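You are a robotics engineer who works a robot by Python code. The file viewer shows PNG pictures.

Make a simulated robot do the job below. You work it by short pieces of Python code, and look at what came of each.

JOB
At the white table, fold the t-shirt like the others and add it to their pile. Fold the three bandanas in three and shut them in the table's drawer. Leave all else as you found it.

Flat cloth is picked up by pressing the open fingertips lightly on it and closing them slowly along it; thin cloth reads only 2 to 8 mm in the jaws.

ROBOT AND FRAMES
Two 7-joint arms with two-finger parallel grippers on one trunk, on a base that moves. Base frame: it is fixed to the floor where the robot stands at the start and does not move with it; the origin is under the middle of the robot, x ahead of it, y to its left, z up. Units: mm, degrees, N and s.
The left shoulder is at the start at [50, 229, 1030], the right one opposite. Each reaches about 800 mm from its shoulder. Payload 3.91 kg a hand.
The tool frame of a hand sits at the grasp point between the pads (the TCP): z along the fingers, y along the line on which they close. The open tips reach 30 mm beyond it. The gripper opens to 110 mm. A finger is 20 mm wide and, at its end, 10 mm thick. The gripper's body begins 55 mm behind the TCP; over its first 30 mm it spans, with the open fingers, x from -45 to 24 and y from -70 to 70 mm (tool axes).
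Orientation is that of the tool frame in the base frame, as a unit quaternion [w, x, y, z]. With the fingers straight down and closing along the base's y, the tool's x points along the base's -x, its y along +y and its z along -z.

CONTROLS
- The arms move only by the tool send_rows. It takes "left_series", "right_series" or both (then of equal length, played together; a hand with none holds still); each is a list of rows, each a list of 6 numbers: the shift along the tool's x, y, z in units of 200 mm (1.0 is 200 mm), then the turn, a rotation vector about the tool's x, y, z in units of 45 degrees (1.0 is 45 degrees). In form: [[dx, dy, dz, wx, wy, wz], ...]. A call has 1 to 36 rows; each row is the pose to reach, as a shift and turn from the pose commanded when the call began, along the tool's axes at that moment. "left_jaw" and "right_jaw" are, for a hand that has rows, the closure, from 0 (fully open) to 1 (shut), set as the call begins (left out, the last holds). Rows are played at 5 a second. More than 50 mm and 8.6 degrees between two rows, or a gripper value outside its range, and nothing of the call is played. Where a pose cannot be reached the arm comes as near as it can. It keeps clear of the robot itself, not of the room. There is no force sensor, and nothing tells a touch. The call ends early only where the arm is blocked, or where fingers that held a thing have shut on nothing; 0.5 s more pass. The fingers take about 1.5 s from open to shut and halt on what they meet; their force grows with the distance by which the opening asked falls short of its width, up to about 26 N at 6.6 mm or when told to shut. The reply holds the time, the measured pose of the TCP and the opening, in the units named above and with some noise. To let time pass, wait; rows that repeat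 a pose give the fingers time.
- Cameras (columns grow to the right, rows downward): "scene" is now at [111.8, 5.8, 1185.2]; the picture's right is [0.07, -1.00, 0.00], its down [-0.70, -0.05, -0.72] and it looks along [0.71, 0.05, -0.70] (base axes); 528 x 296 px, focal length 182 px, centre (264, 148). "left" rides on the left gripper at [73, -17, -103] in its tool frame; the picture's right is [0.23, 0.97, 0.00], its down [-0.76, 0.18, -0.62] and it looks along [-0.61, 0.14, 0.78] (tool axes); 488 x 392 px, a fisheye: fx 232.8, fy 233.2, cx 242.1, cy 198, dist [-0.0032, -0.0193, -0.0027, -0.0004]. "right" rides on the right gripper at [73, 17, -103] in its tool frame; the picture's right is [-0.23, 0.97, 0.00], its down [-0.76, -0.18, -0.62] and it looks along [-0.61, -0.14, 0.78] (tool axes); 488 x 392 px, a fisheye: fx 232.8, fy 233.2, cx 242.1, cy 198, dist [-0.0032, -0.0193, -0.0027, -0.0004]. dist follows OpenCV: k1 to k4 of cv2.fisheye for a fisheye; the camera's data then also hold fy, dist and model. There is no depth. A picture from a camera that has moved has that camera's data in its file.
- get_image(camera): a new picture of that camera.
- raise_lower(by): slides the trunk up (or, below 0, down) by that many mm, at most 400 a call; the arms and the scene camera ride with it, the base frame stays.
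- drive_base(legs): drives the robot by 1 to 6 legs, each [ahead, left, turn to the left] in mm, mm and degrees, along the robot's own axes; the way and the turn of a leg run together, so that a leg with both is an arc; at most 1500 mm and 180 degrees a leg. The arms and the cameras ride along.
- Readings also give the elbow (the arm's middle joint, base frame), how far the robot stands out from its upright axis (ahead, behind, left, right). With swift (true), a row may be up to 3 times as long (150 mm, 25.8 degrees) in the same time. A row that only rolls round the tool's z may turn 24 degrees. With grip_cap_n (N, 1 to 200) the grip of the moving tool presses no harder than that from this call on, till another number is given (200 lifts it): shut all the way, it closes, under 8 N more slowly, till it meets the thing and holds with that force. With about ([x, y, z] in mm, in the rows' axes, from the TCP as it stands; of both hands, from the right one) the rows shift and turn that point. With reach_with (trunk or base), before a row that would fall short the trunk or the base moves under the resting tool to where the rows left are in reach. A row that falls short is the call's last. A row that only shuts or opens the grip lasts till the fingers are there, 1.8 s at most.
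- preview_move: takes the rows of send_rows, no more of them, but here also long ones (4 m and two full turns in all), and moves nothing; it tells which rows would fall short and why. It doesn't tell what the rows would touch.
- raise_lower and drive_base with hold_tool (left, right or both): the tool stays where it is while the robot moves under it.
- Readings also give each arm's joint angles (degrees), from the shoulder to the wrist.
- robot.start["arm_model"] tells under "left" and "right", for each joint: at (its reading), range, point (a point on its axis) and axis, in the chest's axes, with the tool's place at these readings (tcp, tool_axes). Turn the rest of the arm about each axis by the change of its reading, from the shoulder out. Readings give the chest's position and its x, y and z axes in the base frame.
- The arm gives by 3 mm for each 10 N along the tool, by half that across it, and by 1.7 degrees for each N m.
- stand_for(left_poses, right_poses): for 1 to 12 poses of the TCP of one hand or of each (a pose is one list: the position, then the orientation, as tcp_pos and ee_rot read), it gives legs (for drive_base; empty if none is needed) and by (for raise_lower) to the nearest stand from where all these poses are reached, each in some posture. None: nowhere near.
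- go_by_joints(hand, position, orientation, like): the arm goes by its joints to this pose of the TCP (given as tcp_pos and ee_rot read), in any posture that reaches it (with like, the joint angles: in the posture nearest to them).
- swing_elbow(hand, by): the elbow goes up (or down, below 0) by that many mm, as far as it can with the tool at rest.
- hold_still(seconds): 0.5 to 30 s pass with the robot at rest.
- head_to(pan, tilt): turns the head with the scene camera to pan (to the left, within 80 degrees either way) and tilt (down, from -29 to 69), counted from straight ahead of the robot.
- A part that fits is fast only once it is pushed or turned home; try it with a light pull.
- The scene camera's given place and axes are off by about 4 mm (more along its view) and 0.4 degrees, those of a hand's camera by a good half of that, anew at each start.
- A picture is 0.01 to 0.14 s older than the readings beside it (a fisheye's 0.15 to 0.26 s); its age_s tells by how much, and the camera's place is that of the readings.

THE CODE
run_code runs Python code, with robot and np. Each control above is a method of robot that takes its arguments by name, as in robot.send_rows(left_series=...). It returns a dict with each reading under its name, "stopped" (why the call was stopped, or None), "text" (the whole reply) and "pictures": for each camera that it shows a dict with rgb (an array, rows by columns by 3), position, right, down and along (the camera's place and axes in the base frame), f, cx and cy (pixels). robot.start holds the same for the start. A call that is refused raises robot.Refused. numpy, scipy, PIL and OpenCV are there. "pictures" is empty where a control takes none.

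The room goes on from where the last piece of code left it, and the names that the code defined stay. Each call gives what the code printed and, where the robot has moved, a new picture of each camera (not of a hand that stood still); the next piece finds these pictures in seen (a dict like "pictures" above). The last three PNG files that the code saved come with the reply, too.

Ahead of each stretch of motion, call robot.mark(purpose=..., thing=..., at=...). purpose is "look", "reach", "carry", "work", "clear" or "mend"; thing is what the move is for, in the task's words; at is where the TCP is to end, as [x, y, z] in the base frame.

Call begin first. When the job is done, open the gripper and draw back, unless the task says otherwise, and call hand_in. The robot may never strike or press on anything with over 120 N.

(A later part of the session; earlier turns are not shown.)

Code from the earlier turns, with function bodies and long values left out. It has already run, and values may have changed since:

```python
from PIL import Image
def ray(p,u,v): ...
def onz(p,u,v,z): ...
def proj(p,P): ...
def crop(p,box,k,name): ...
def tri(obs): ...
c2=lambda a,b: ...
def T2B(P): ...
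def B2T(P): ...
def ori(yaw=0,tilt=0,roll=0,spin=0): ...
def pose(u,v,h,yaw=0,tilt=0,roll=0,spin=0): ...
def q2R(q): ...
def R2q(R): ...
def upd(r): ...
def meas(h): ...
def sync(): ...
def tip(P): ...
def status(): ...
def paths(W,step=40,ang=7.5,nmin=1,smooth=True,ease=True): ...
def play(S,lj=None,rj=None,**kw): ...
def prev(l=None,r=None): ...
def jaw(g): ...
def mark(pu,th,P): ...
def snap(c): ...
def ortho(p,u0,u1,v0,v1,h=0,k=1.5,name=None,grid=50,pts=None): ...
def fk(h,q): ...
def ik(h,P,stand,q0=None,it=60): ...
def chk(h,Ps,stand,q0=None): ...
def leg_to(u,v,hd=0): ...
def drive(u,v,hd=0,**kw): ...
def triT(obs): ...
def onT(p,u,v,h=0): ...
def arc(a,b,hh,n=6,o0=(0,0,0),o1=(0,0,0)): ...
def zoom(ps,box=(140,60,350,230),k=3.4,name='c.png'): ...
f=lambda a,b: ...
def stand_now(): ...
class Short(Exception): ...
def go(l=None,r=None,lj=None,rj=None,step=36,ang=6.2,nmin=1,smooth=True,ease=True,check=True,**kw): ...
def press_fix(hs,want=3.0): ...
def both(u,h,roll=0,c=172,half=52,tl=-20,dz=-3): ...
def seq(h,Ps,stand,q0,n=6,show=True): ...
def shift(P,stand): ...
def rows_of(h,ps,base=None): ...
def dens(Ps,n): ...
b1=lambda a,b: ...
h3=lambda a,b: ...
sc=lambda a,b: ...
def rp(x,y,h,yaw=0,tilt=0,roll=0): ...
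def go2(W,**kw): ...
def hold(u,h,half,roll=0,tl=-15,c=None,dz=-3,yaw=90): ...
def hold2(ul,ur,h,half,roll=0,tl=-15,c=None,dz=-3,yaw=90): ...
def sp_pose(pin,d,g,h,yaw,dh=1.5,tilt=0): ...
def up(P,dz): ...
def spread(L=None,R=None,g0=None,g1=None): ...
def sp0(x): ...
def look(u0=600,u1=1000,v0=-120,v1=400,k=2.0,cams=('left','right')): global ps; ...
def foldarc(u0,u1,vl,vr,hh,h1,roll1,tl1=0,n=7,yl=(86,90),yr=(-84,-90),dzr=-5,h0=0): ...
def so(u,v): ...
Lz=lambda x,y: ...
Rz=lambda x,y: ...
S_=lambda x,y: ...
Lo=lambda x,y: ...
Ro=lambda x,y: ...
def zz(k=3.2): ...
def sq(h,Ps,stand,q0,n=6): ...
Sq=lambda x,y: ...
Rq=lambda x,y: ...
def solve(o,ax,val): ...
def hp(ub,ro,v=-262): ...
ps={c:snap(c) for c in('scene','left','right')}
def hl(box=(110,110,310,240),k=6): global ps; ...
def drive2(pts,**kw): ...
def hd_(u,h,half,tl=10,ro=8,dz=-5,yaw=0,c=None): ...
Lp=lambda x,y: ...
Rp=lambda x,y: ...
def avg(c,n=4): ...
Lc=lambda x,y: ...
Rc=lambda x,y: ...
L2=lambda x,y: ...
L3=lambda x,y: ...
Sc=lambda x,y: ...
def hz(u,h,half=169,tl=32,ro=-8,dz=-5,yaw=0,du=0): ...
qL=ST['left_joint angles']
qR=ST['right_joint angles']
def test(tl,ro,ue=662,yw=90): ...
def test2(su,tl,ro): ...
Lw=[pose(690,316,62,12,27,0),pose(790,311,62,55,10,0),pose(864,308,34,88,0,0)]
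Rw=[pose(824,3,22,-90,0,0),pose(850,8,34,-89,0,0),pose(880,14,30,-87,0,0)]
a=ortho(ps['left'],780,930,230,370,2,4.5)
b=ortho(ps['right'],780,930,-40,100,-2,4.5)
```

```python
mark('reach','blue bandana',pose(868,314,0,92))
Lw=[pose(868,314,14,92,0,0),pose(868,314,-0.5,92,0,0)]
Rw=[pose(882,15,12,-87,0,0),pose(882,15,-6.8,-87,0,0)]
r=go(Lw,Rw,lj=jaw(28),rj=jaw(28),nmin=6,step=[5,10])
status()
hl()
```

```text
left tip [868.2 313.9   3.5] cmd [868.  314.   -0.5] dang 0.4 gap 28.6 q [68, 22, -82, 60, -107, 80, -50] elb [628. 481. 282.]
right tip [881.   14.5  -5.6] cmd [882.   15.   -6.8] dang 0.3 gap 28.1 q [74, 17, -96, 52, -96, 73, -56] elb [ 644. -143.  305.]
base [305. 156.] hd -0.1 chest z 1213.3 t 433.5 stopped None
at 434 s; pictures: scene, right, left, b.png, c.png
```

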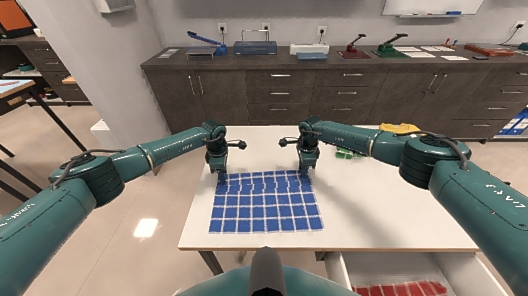

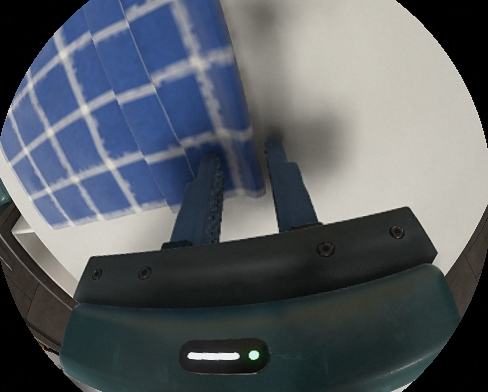

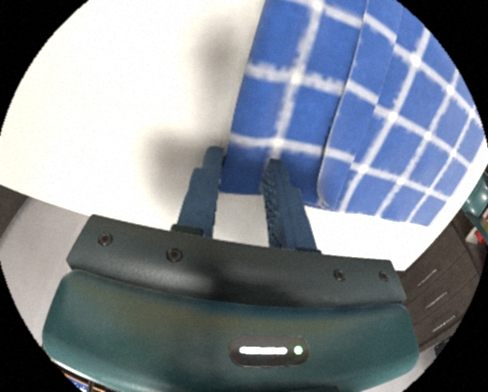

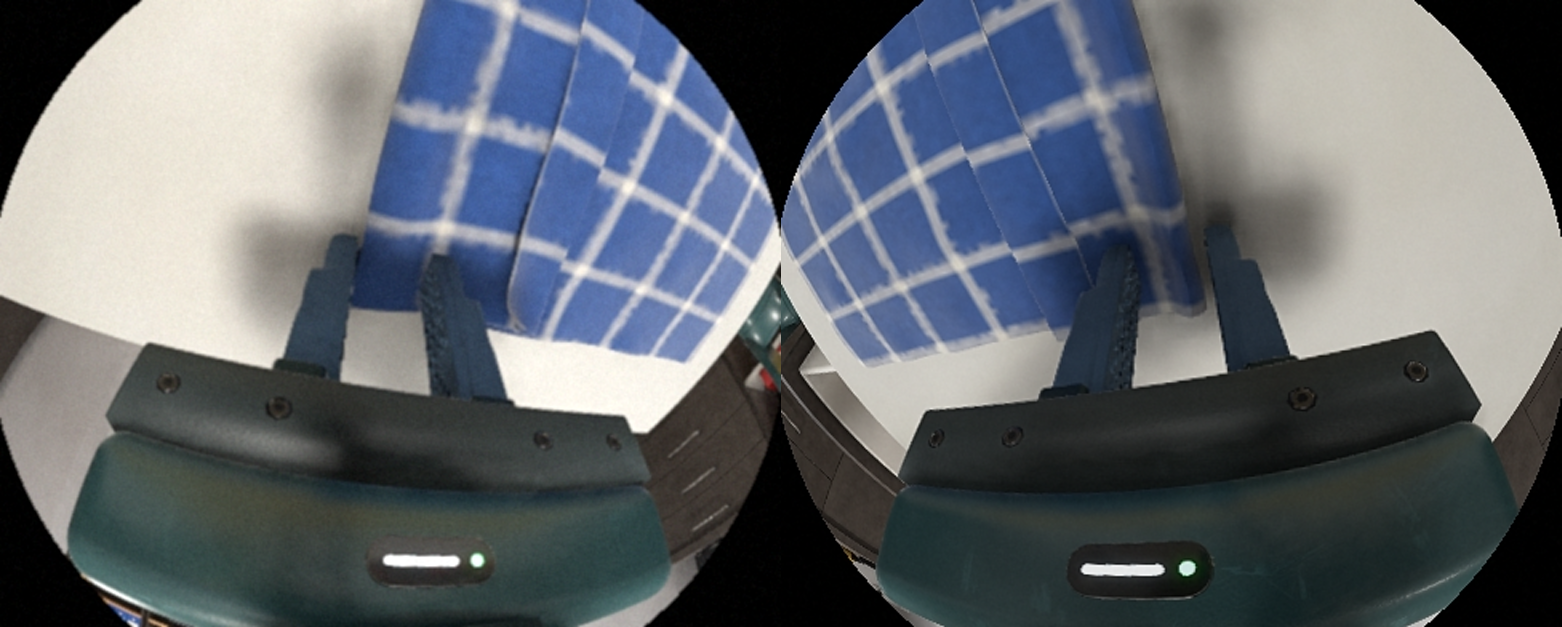

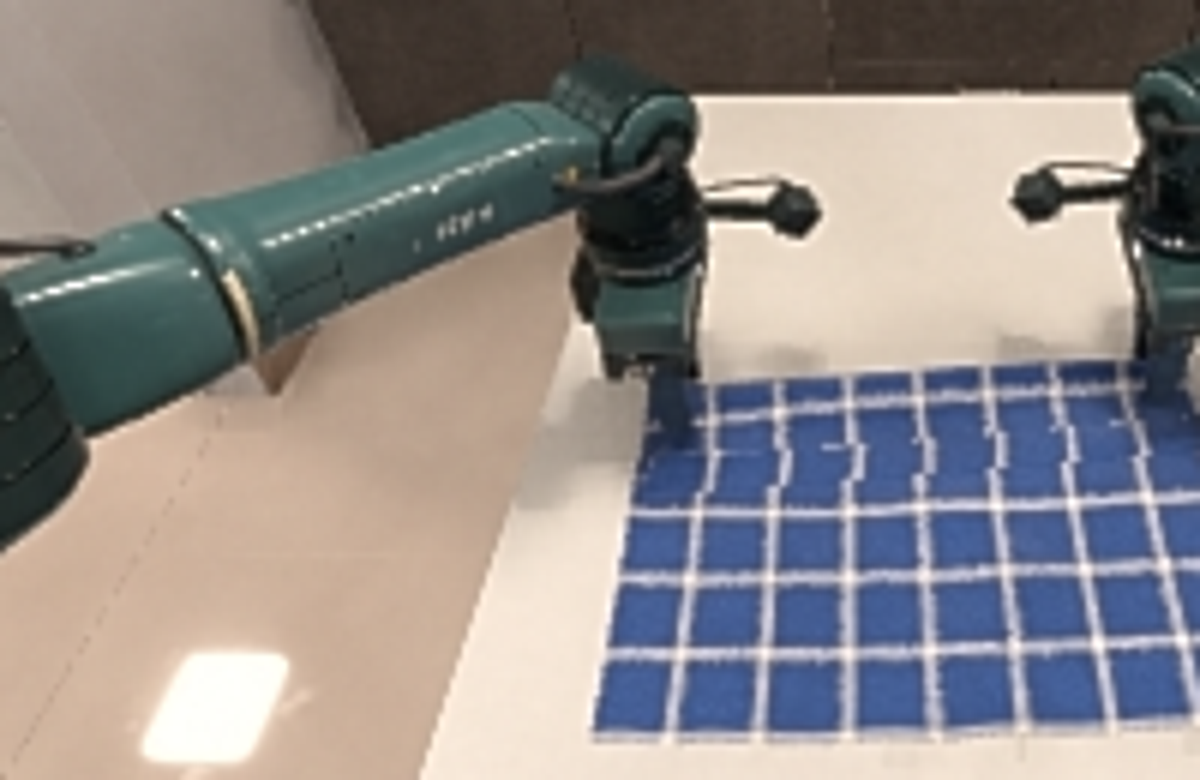

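```python
mark('reach','blue bandana',pose(878,314,1,92))
S={'left':[pose(868+d,314,1.0,92,0,0) for d in (4,8,10,10)],'right':[pose(882+d,15,-8.0,-87,0,0) for d in (3,6,8,8)]}
r=play(S,lj=1,rj=1,grip_cap_n=20)
status()
hl()
```

```text
left tip [878.6 312.1   6.2] cmd [878. 314.   1.] dang 0.6 gap 5.6 q [69, 20, -82, 57, -107, 79, -51] elb [631. 474. 284.]
right tip [890.   15.7  -5.9] cmd [890.  15.  -8.] dang 0.4 gap 2.0 q [74, 15, -95, 49, -96, 73, -58] elb [ 645. -134.  304.]
base [305. 156.] hd -0.1 chest z 1213.1 t 435.0 stopped None
at 435 s; pictures: scene, right, left, b.png, c.png
```

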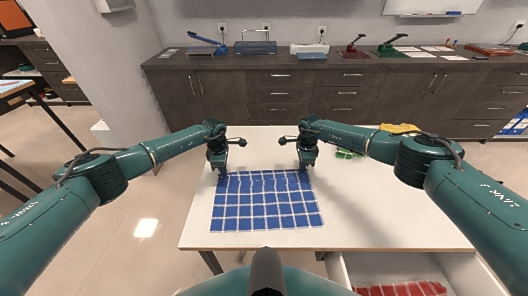

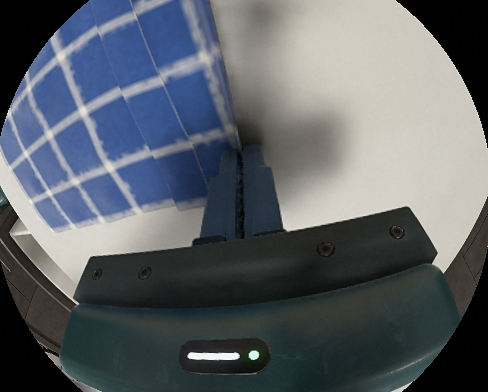

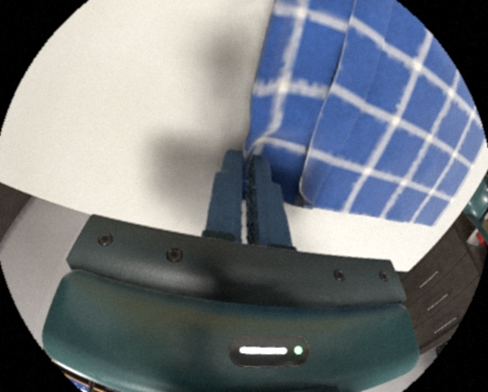

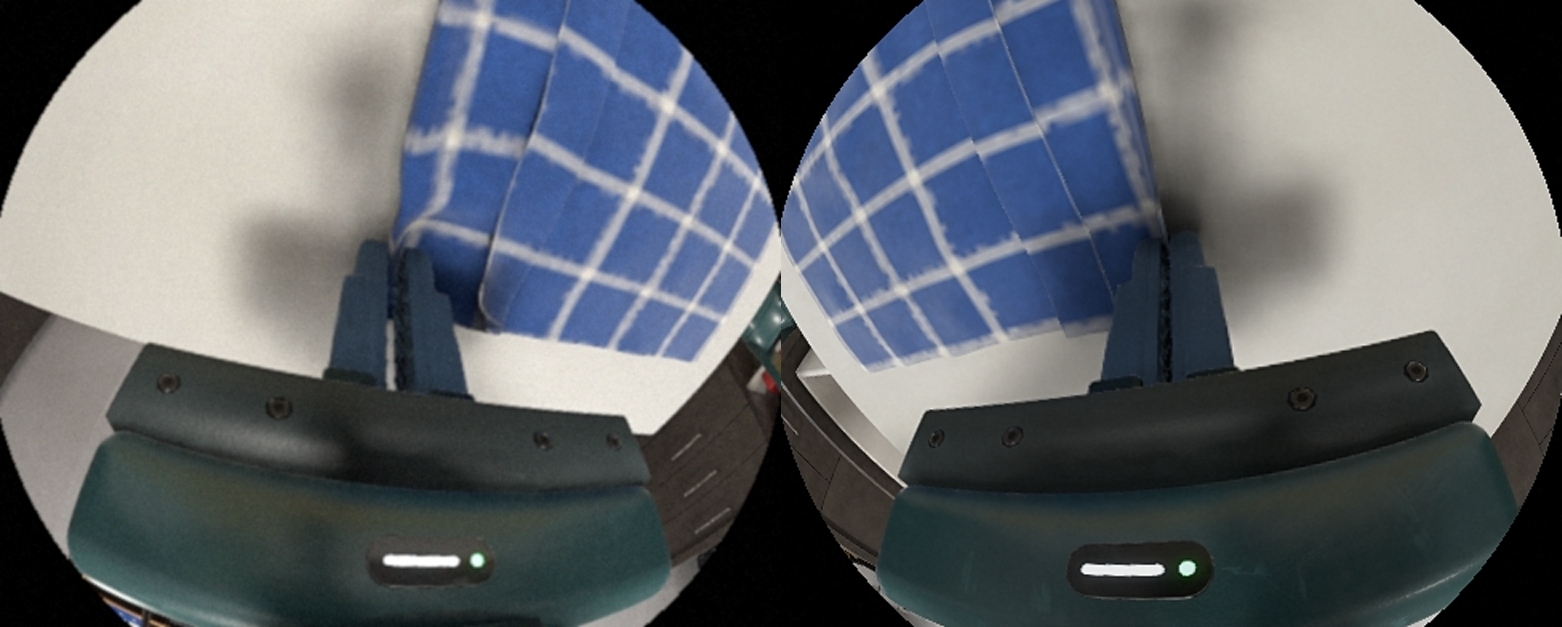

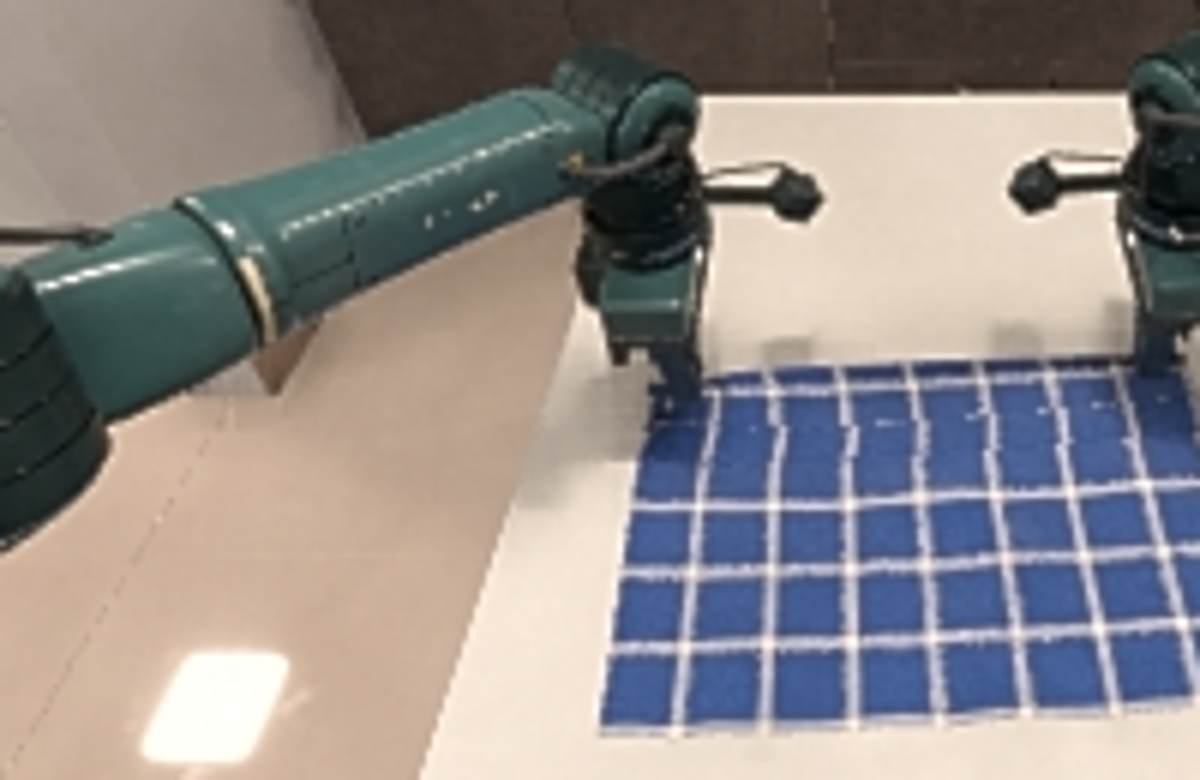

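```python
mark('work','blue bandana',pose(790,314,108,90))
Lw=[pose(874,314,22,92,0,-2),pose(845,314,74,91,4,-9),pose(790,314,110,90,7,-18)]
Rw=[pose(886,14,14,-87,0,2),pose(857,13,68,-88,4,9),pose(802,12,105,-89,7,18)]
r=go(Lw,Rw,step=22,grip_cap_n=26)
status()
look(600,1000,-80,400)
crop(ps['scene'],(170,110,370,240),6,'c.png')
```

```text
left tip [789.2 313.6 111. ] cmd [790. 314. 110.] dang 0.6 gap 2.2 q [75, 38, -85, 109, -122, 90, -21] elb [598. 564. 324.]
right tip [801.5  12.1 105.8] cmd [802.  12. 105.] dang 0.3 gap 2.0 q [88, 35, -101, 105, -115, 79, -18] elb [ 616. -235.  375.]
base [305. 156.] hd -0.1 chest z 1213.6 t 437.0 stopped None
at 438 s; pictures: scene, right, left, a.png, b.png, c.png
```

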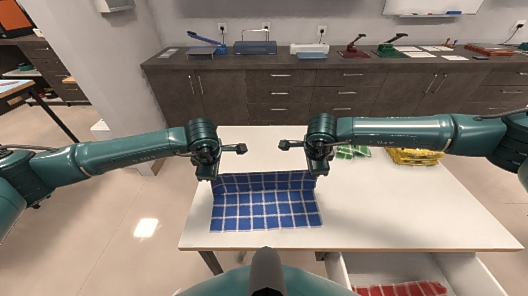

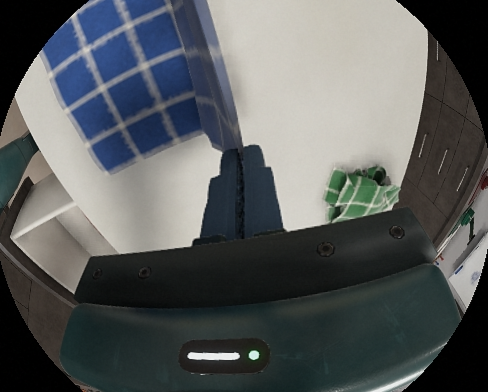

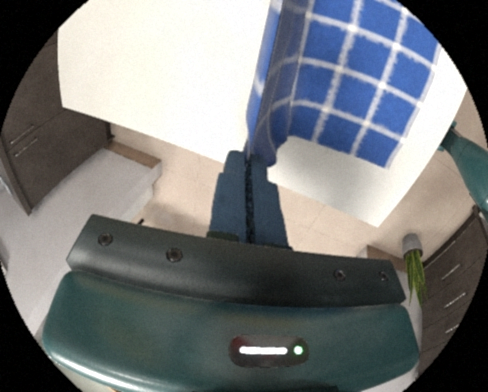

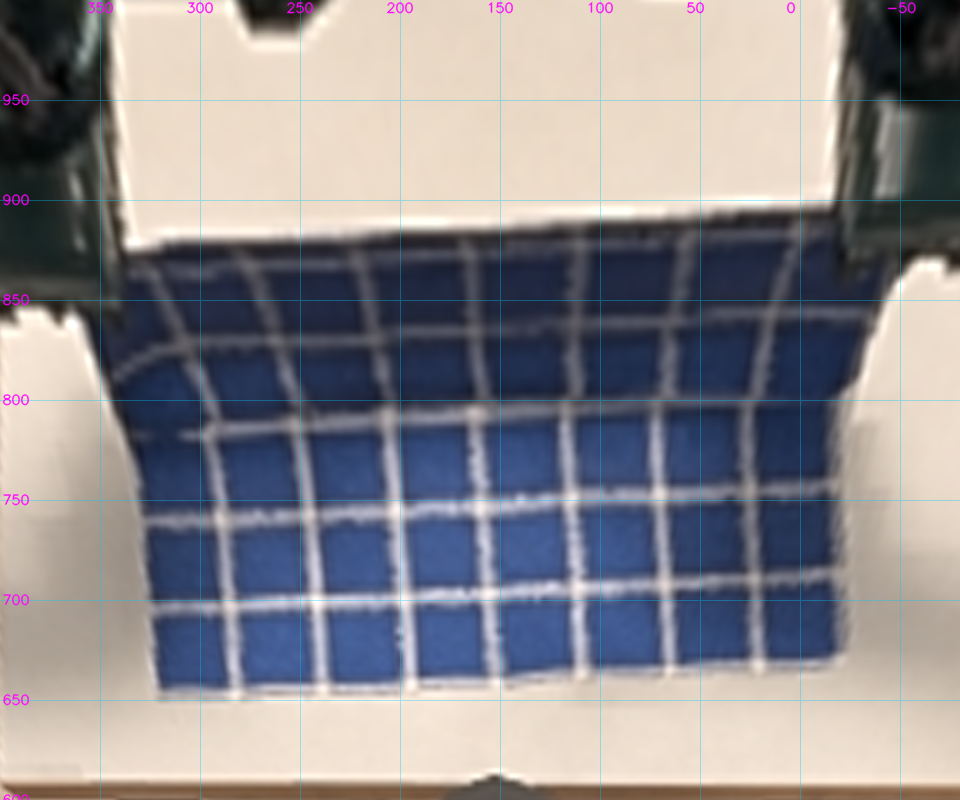

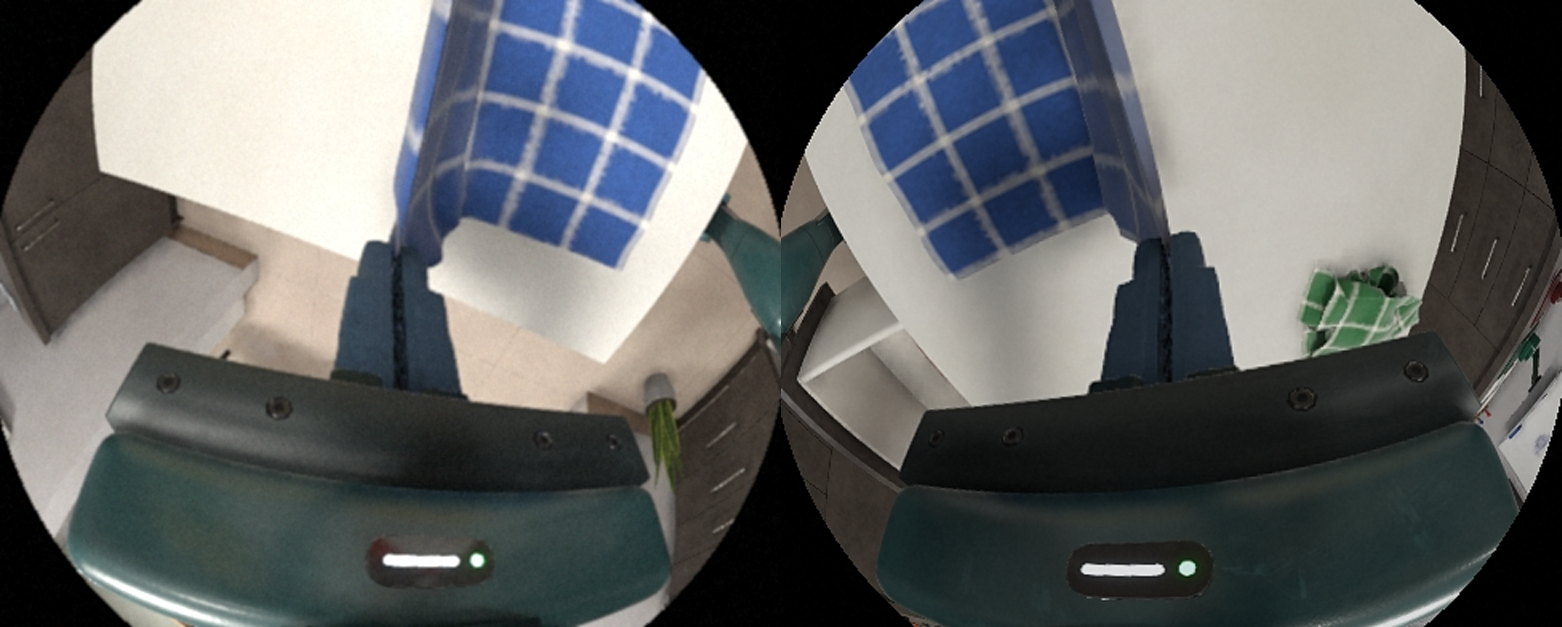

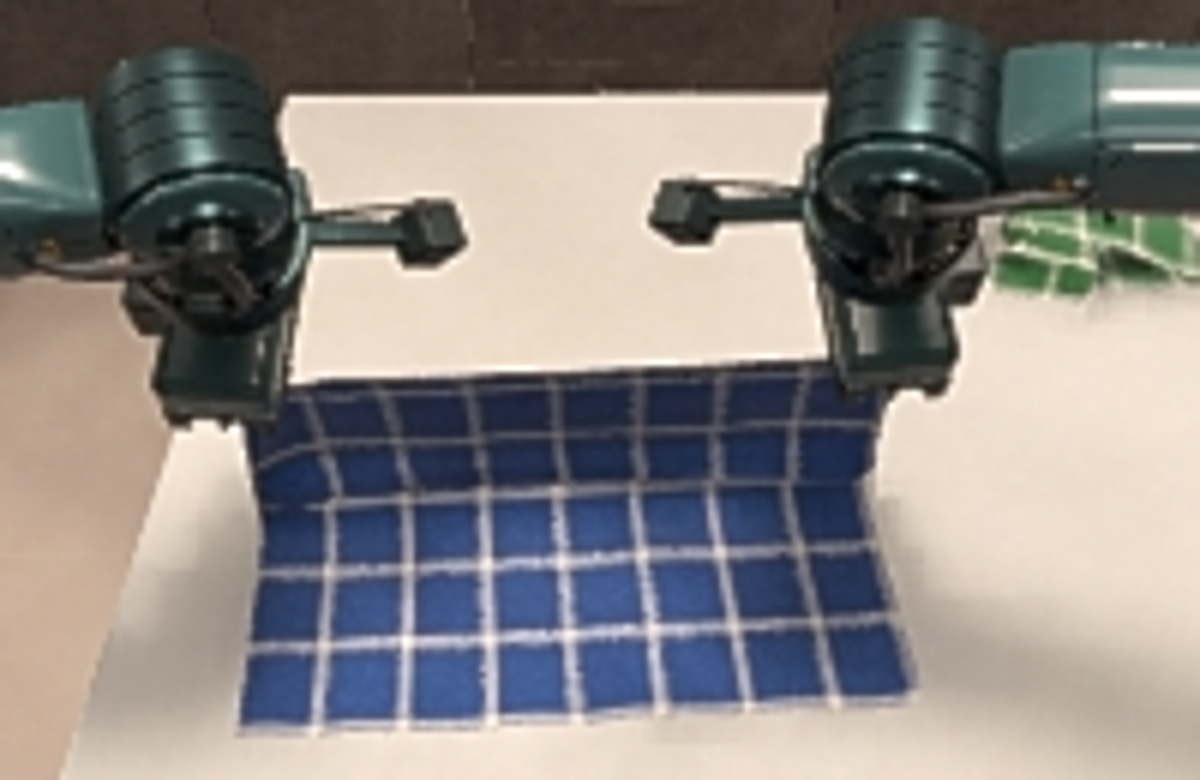

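```python
a=ortho(ps['left'],620,800,200,370,1,3.5);b=ortho(ps['right'],620,800,-50,120,-4,3.5)
Image.fromarray(np.hstack([a,b])).save('d.png')
mark('work','blue bandana',pose(670,310,16,90,12,-36))
Lw=[pose(745,312,92,91,9,-25),pose(700,311,56,91,11,-32),pose(672,310,17,92,12,-36)]
Rw=[pose(757,10,87,-88,9,25),pose(712,9,51,-88,11,32),pose(684,8,12,-88,12,36)]
r=go(Lw,Rw,step=18)
status()
look(600,1000,-80,400)
a=ortho(ps['left'],620,800,200,370,3,3.5);b=ortho(ps['right'],620,800,-50,120,-2,3.5)
Image.fromarray(np.hstack([a,b])).save('c.png')
```

```text
left tip [671.8 309.4  17.7] cmd [672. 310.  17.] dang 0.4 gap 2.2 q [65, 37, -111, 129, -162, 96, 11] elb [584. 556. 271.]
right tip [682.7   8.3  11.8] cmd [684.   8.  12.] dang 0.3 gap 2.0 q [73, 35, -120, 128, -160, 90, 14] elb [ 603. -233.  301.]
base [305. 156.] hd -0.1 chest z 1213.1 t 440.6 stopped None
at 441 s; pictures: scene, right, left, a.png, b.png, c.png
```

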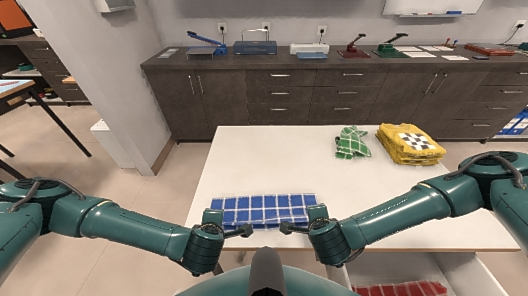

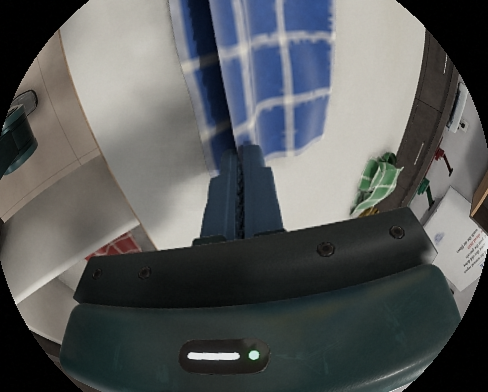

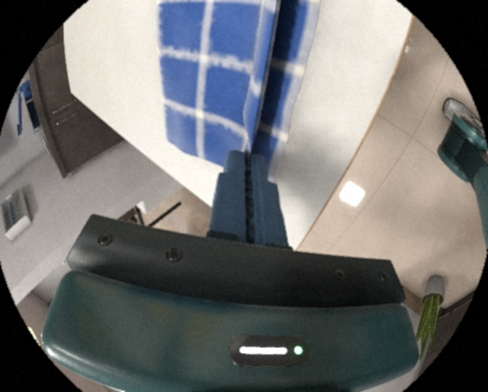

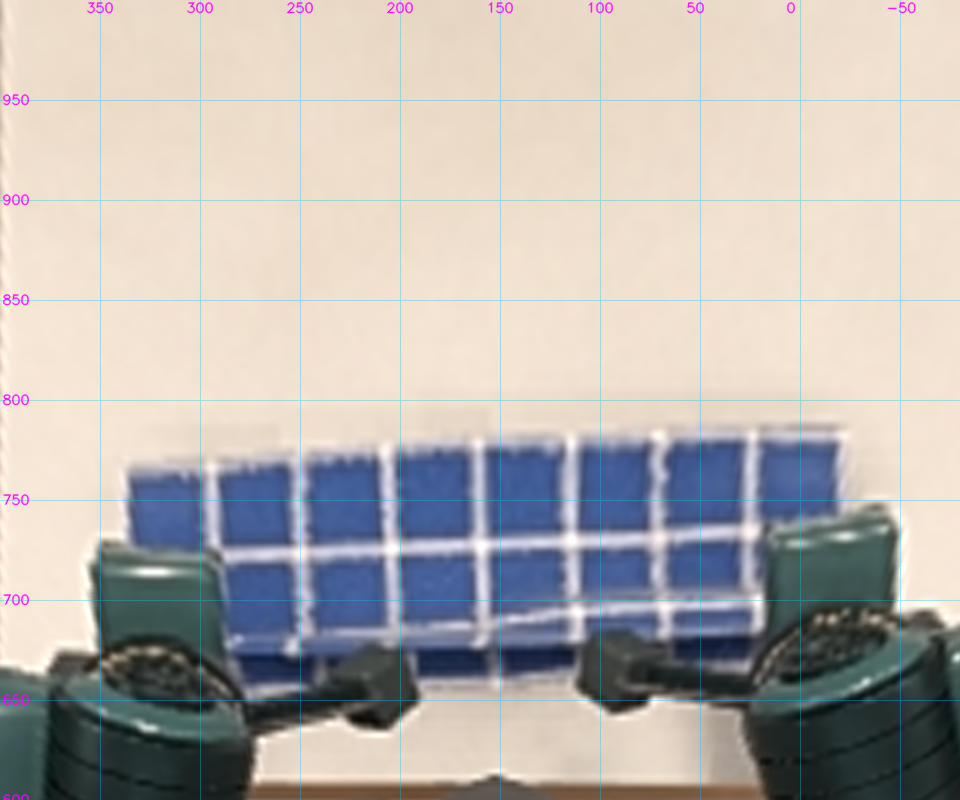

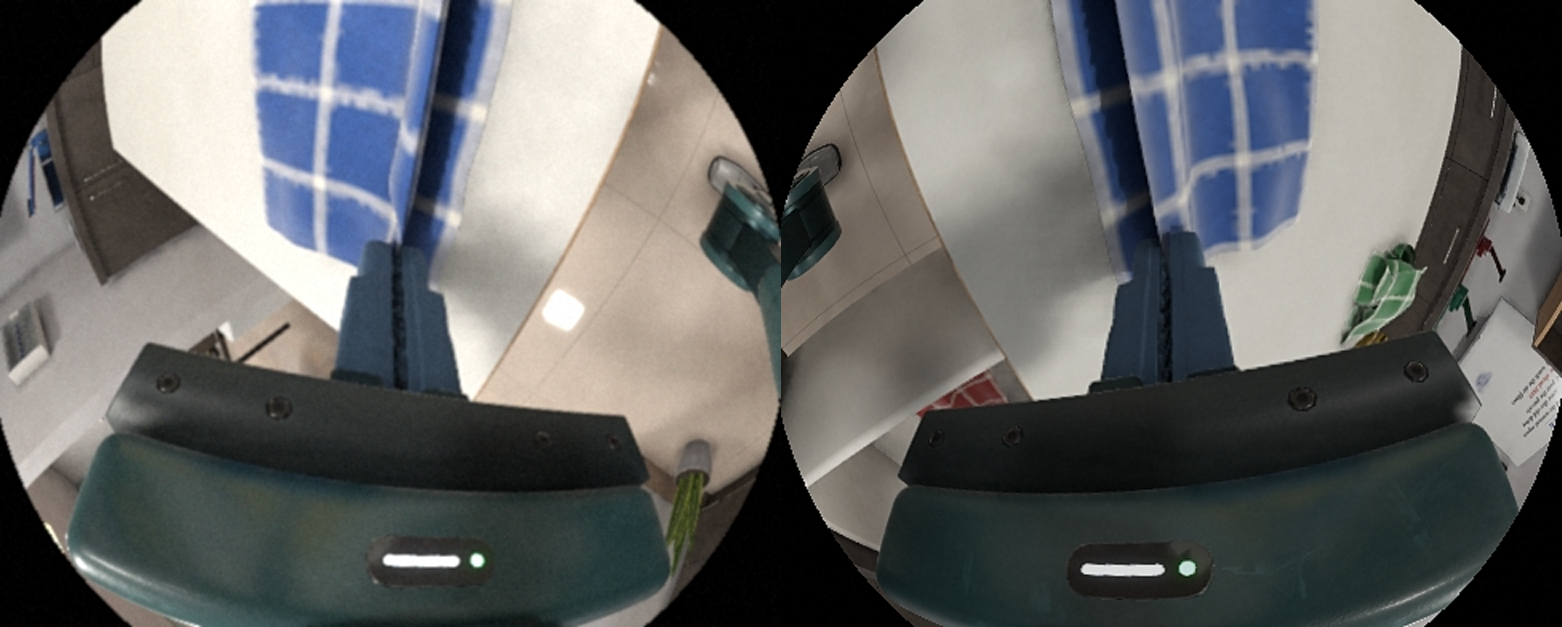

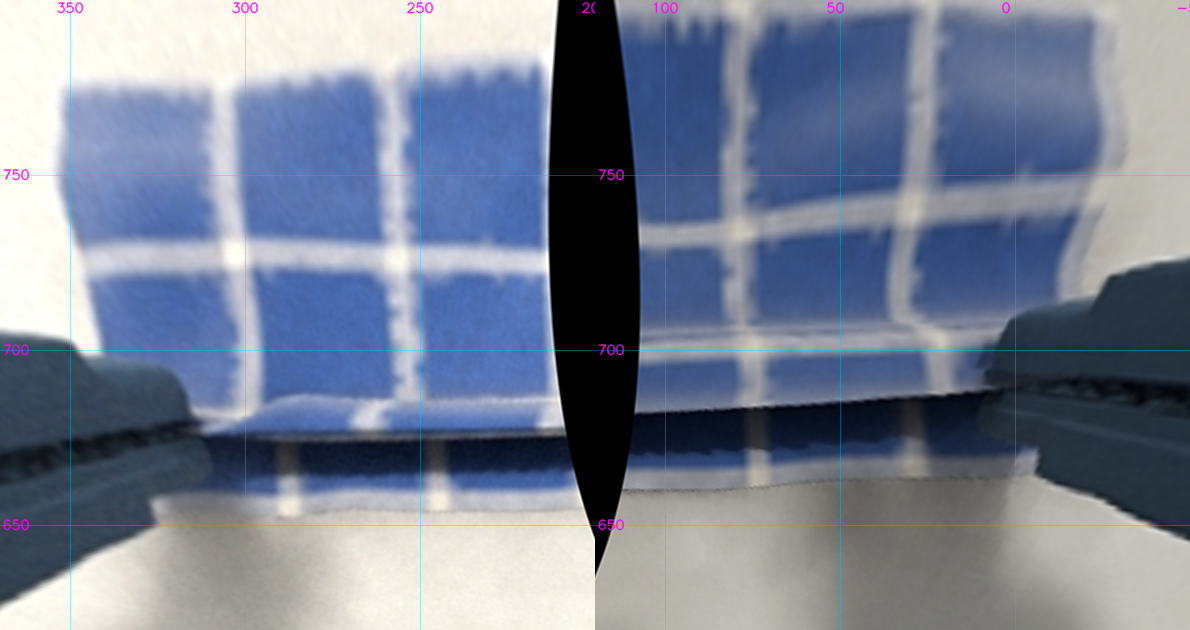

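```python
status()
Lw=[pose(664,310,14,92,12,-36),pose(648,310,15,92,12,-35),pose(634,312,34,90,12,-30)]
Rw=[pose(676,8,9,-88,12,36),pose(660,8,10,-88,12,35),pose(646,6,29,-88,12,30)]
t=prev(l=Lw,r=Rw)
```

```text
left tip [671.8 309.4  17.7] cmd [672. 310.  17.] dang 0.4 gap 2.2 q [65, 37, -111, 129, -162, 96, 11] elb [584. 556. 271.]
right tip [682.7   8.3  11.8] cmd [684.   8.  12.] dang 0.3 gap 2.0 q [73, 35, -120, 128, -160, 90, 14] elb [ 603. -233.  301.]
base [305. 156.] hd -0.1 chest z 1213.1 t 440.6 stopped None
every row is in reach
at 441 s; pictures: scene
```

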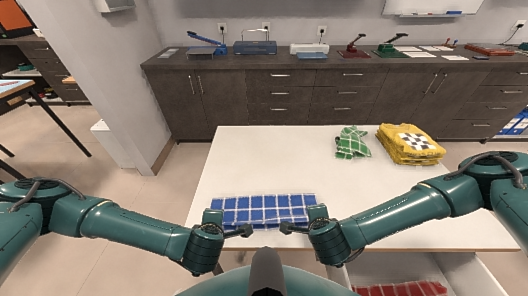

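```python
mark('clear','blue bandana',pose(640,322,62,70,10,-15))
Lw=[pose(665,310,15,92,12,-36),pose(648,310,15,92,12,-35),pose(634,312,30,90,12,-30),pose(650,322,62,75,10,-14)]
Rw=[pose(677,8,10,-88,12,36),pose(660,8,10,-88,12,35),pose(646,6,25,-88,12,30),pose(662,-4,57,-73,10,14)]
r=go(Lw,Rw,lj=jaw(14),rj=jaw(14),step=[5,9,18,30],grip_cap_n=200)
status()
look(600,900,-80,400)
a=ortho(ps['left'],620,800,200,370,3,3.5);b=ortho(ps['right'],620,800,-50,120,-2,3.5)
Image.fromarray(np.hstack([a,b])).save('c.png')
```

```text
left tip [650.2 321.8  62.7] cmd [650. 322.  62.] dang 0.2 gap 14.2 q [79, 45, -106, 133, -128, 85, -13] elb [578. 594. 340.]
right tip [661.8  -3.5  58. ] cmd [662.  -4.  57.] dang 0.1 gap 14.0 q [84, 43, -112, 131, -127, 80, -13] elb [ 590. -270.  359.]
base [305. 156.] hd -0.1 chest z 1213.9 t 442.7 stopped None
at 443 s; pictures: scene, right, left, a.png, b.png, c.png
```

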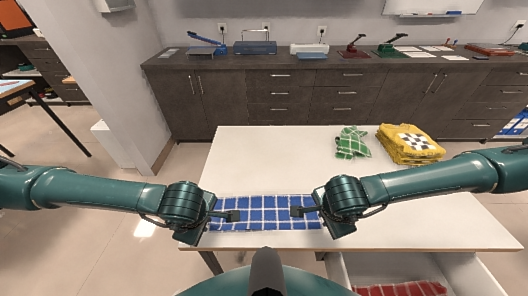

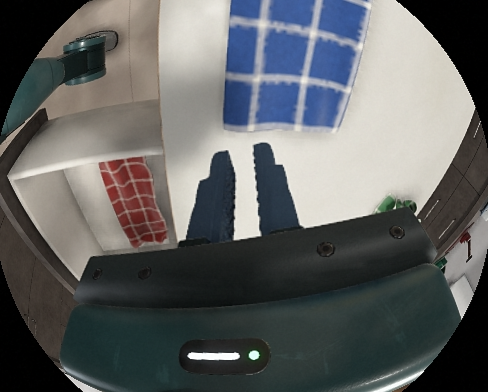

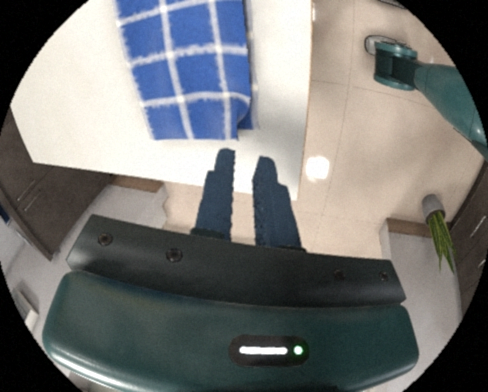

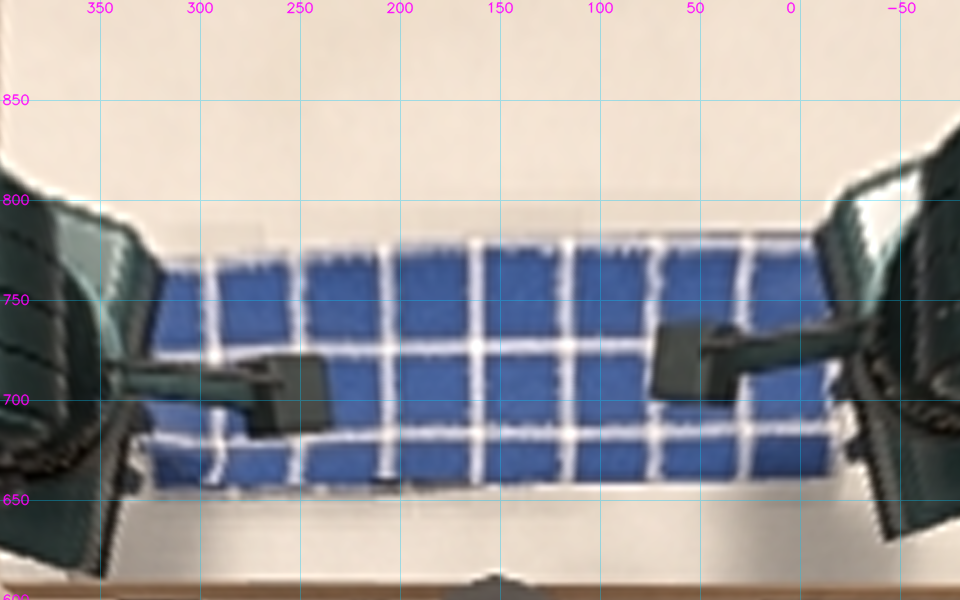

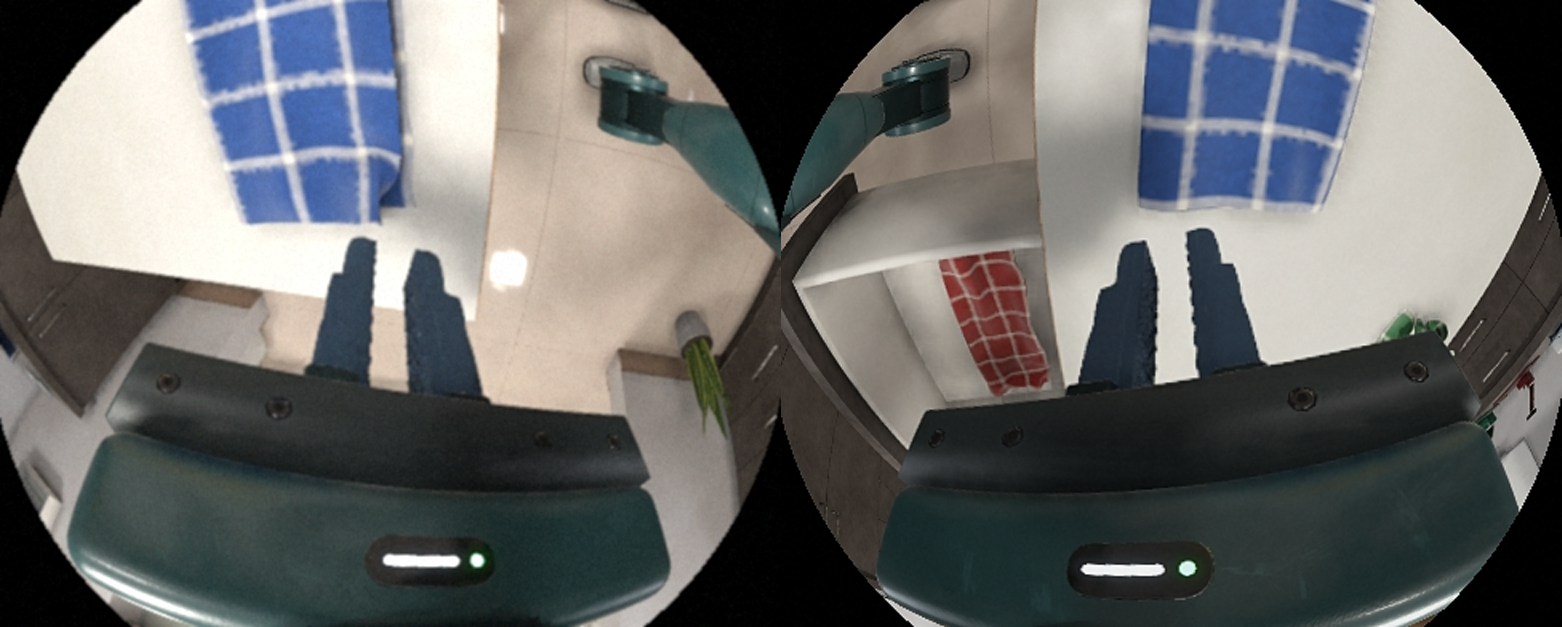

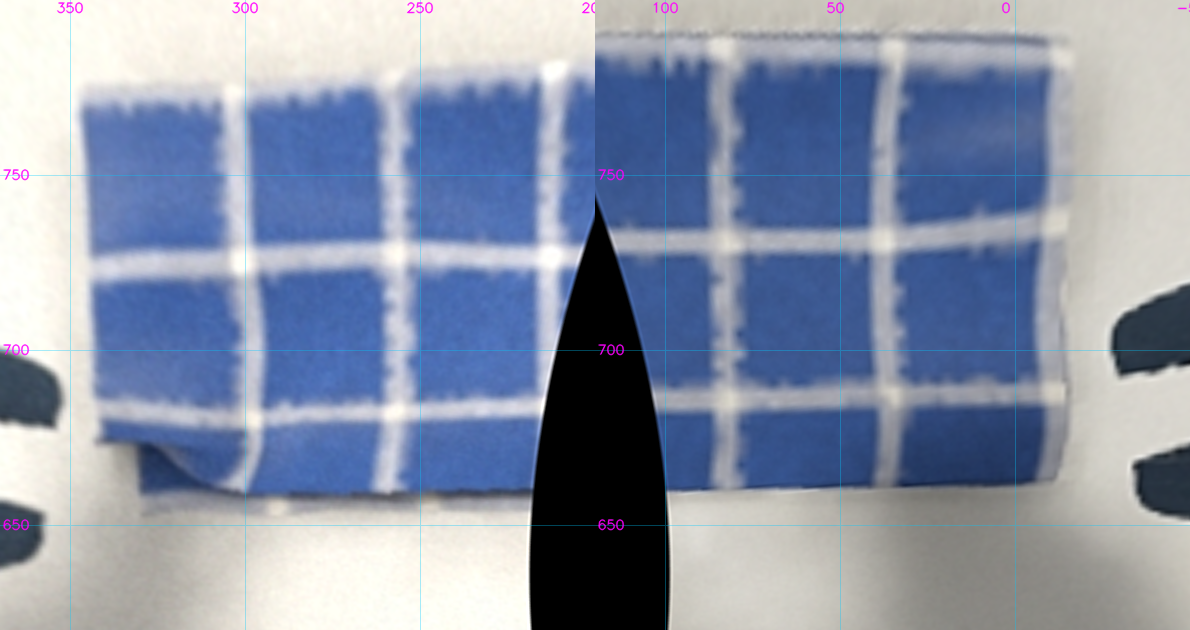

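```python
mark('reach','blue bandana',pose(713,318,3,2,10,-3))
Lw=[pose(690,322,58,35,10,-7),pose(713,319,28,2,10,-3)]
Rw=[pose(700,2,53,-33,10,7),pose(724,9,23,2,10,3)]
r=go(Lw,Rw,lj=jaw(54),rj=jaw(54),ang=7.5)
status()
look(600,900,-80,400)
a=ortho(ps['left'],620,800,220,390,4,3.5);b=ortho(ps['right'],620,800,-70,100,-1,3.5)
Image.fromarray(np.hstack([a,b])).save('c.png')
```

```text
left tip [713.4 319.3  27.8] cmd [713. 319.  28.] dang 0.1 gap 54.2 q [86, 44, -115, 116, -115, 62, -99] elb [586. 589. 367.]
right tip [724.    8.8  23.2] cmd [724.   9.  23.] dang 0.4 gap 54.0 q [91, 39, -121, 112, -112, 56, -101] elb [ 604. -255.  385.]
base [305. 156.] hd -0.1 chest z 1214.2 t 445.6 stopped None
at 446 s; pictures: scene, right, left, a.png, b.png, c.png
```

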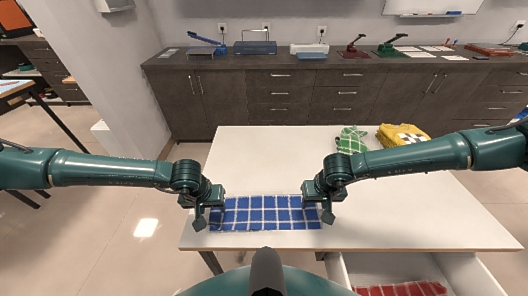

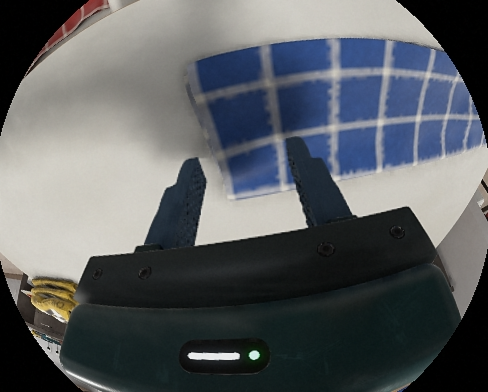

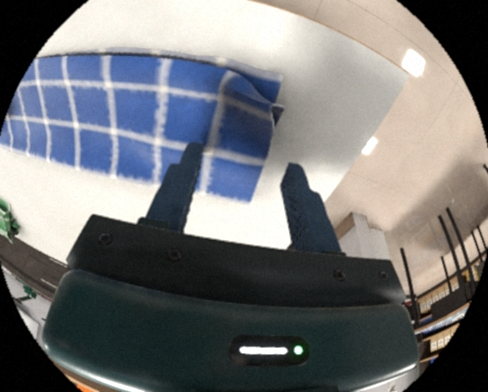

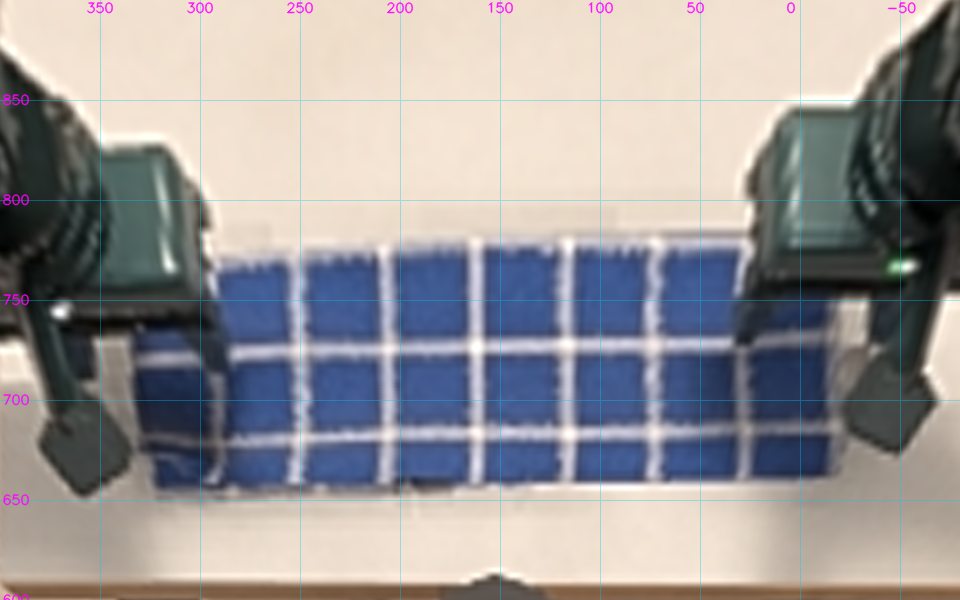

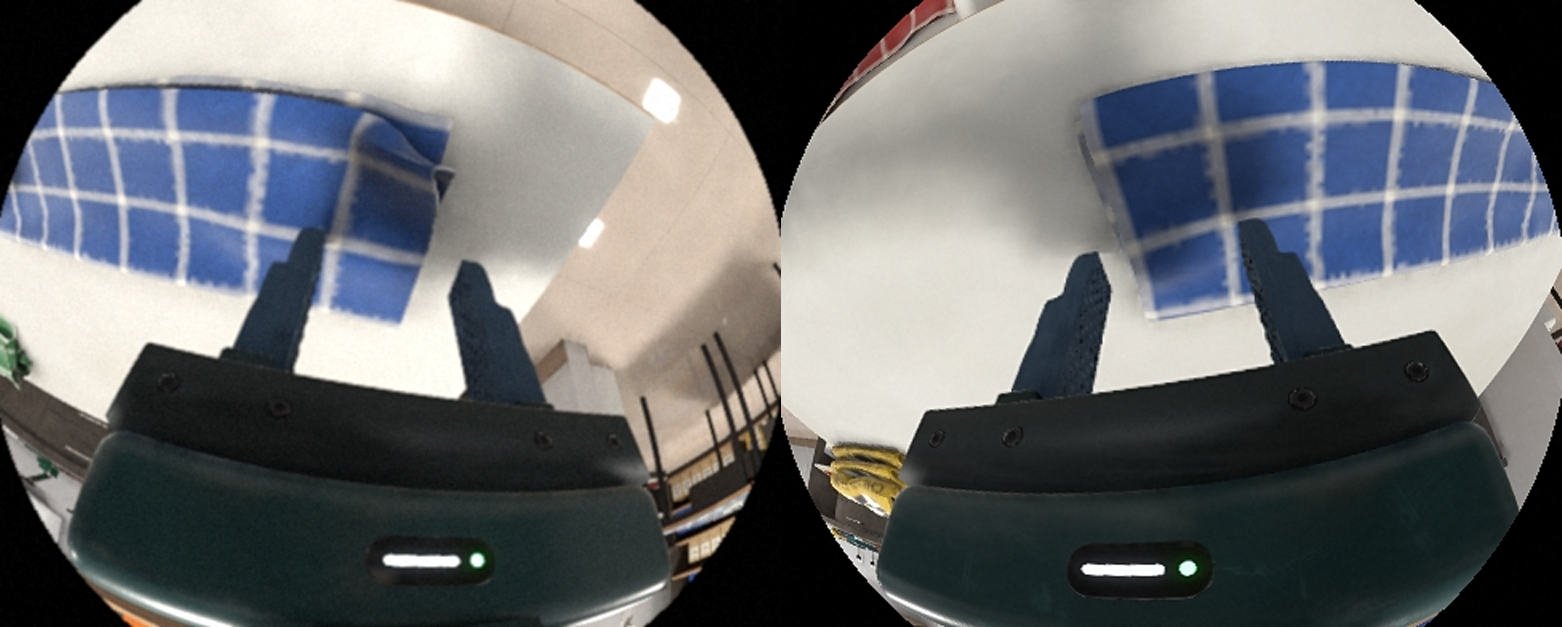

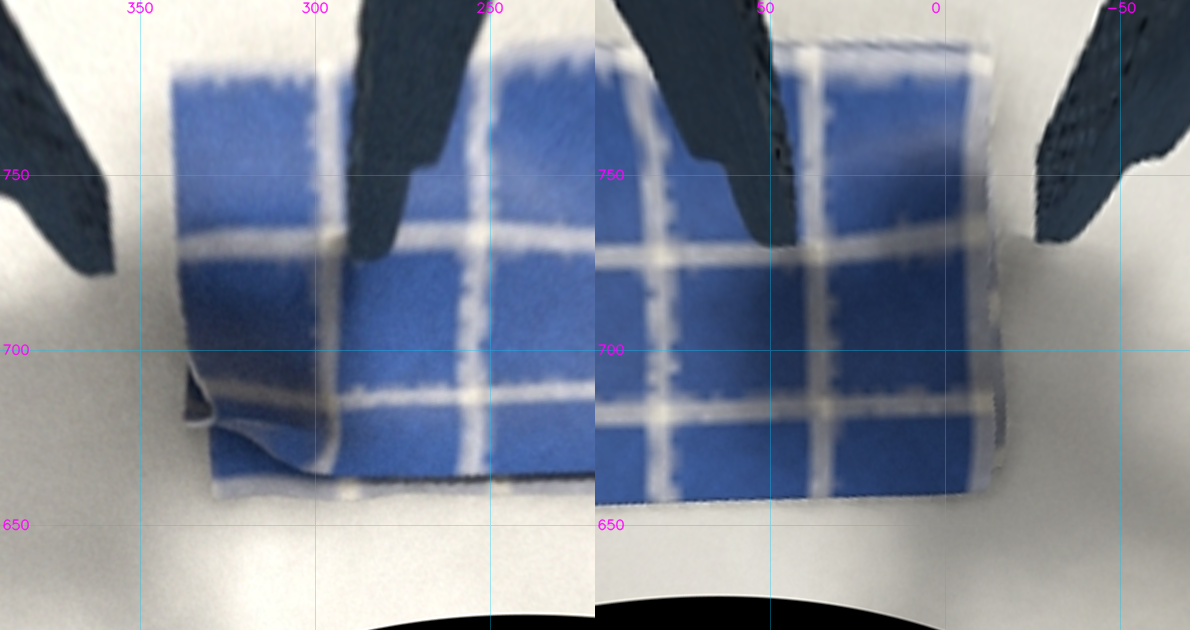

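```python
r=go([pose(716,315,12,2,10,-3),pose(716,315,1.5,2,10,-3)],[pose(721,9,7,2,10,3),pose(721,9,-5,2,10,3)],step=[10,6],nmin=3)
status()
hl()
```

```text
left tip [715.8 314.8   2.8] cmd [716.  315.    1.5] dang 0.2 gap 54.2 q [83, 42, -115, 112, -118, 60, -98] elb [591. 580. 353.]
right tip [720.3   9.   -1.9] cmd [721.   9.  -5.] dang 0.2 gap 54.1 q [88, 38, -122, 110, -116, 55, -99] elb [ 607. -249.  370.]
base [305. 156.] hd -0.1 chest z 1214.6 t 446.6 stopped None
at 447 s; pictures: scene, right, left, b.png, c.png
```

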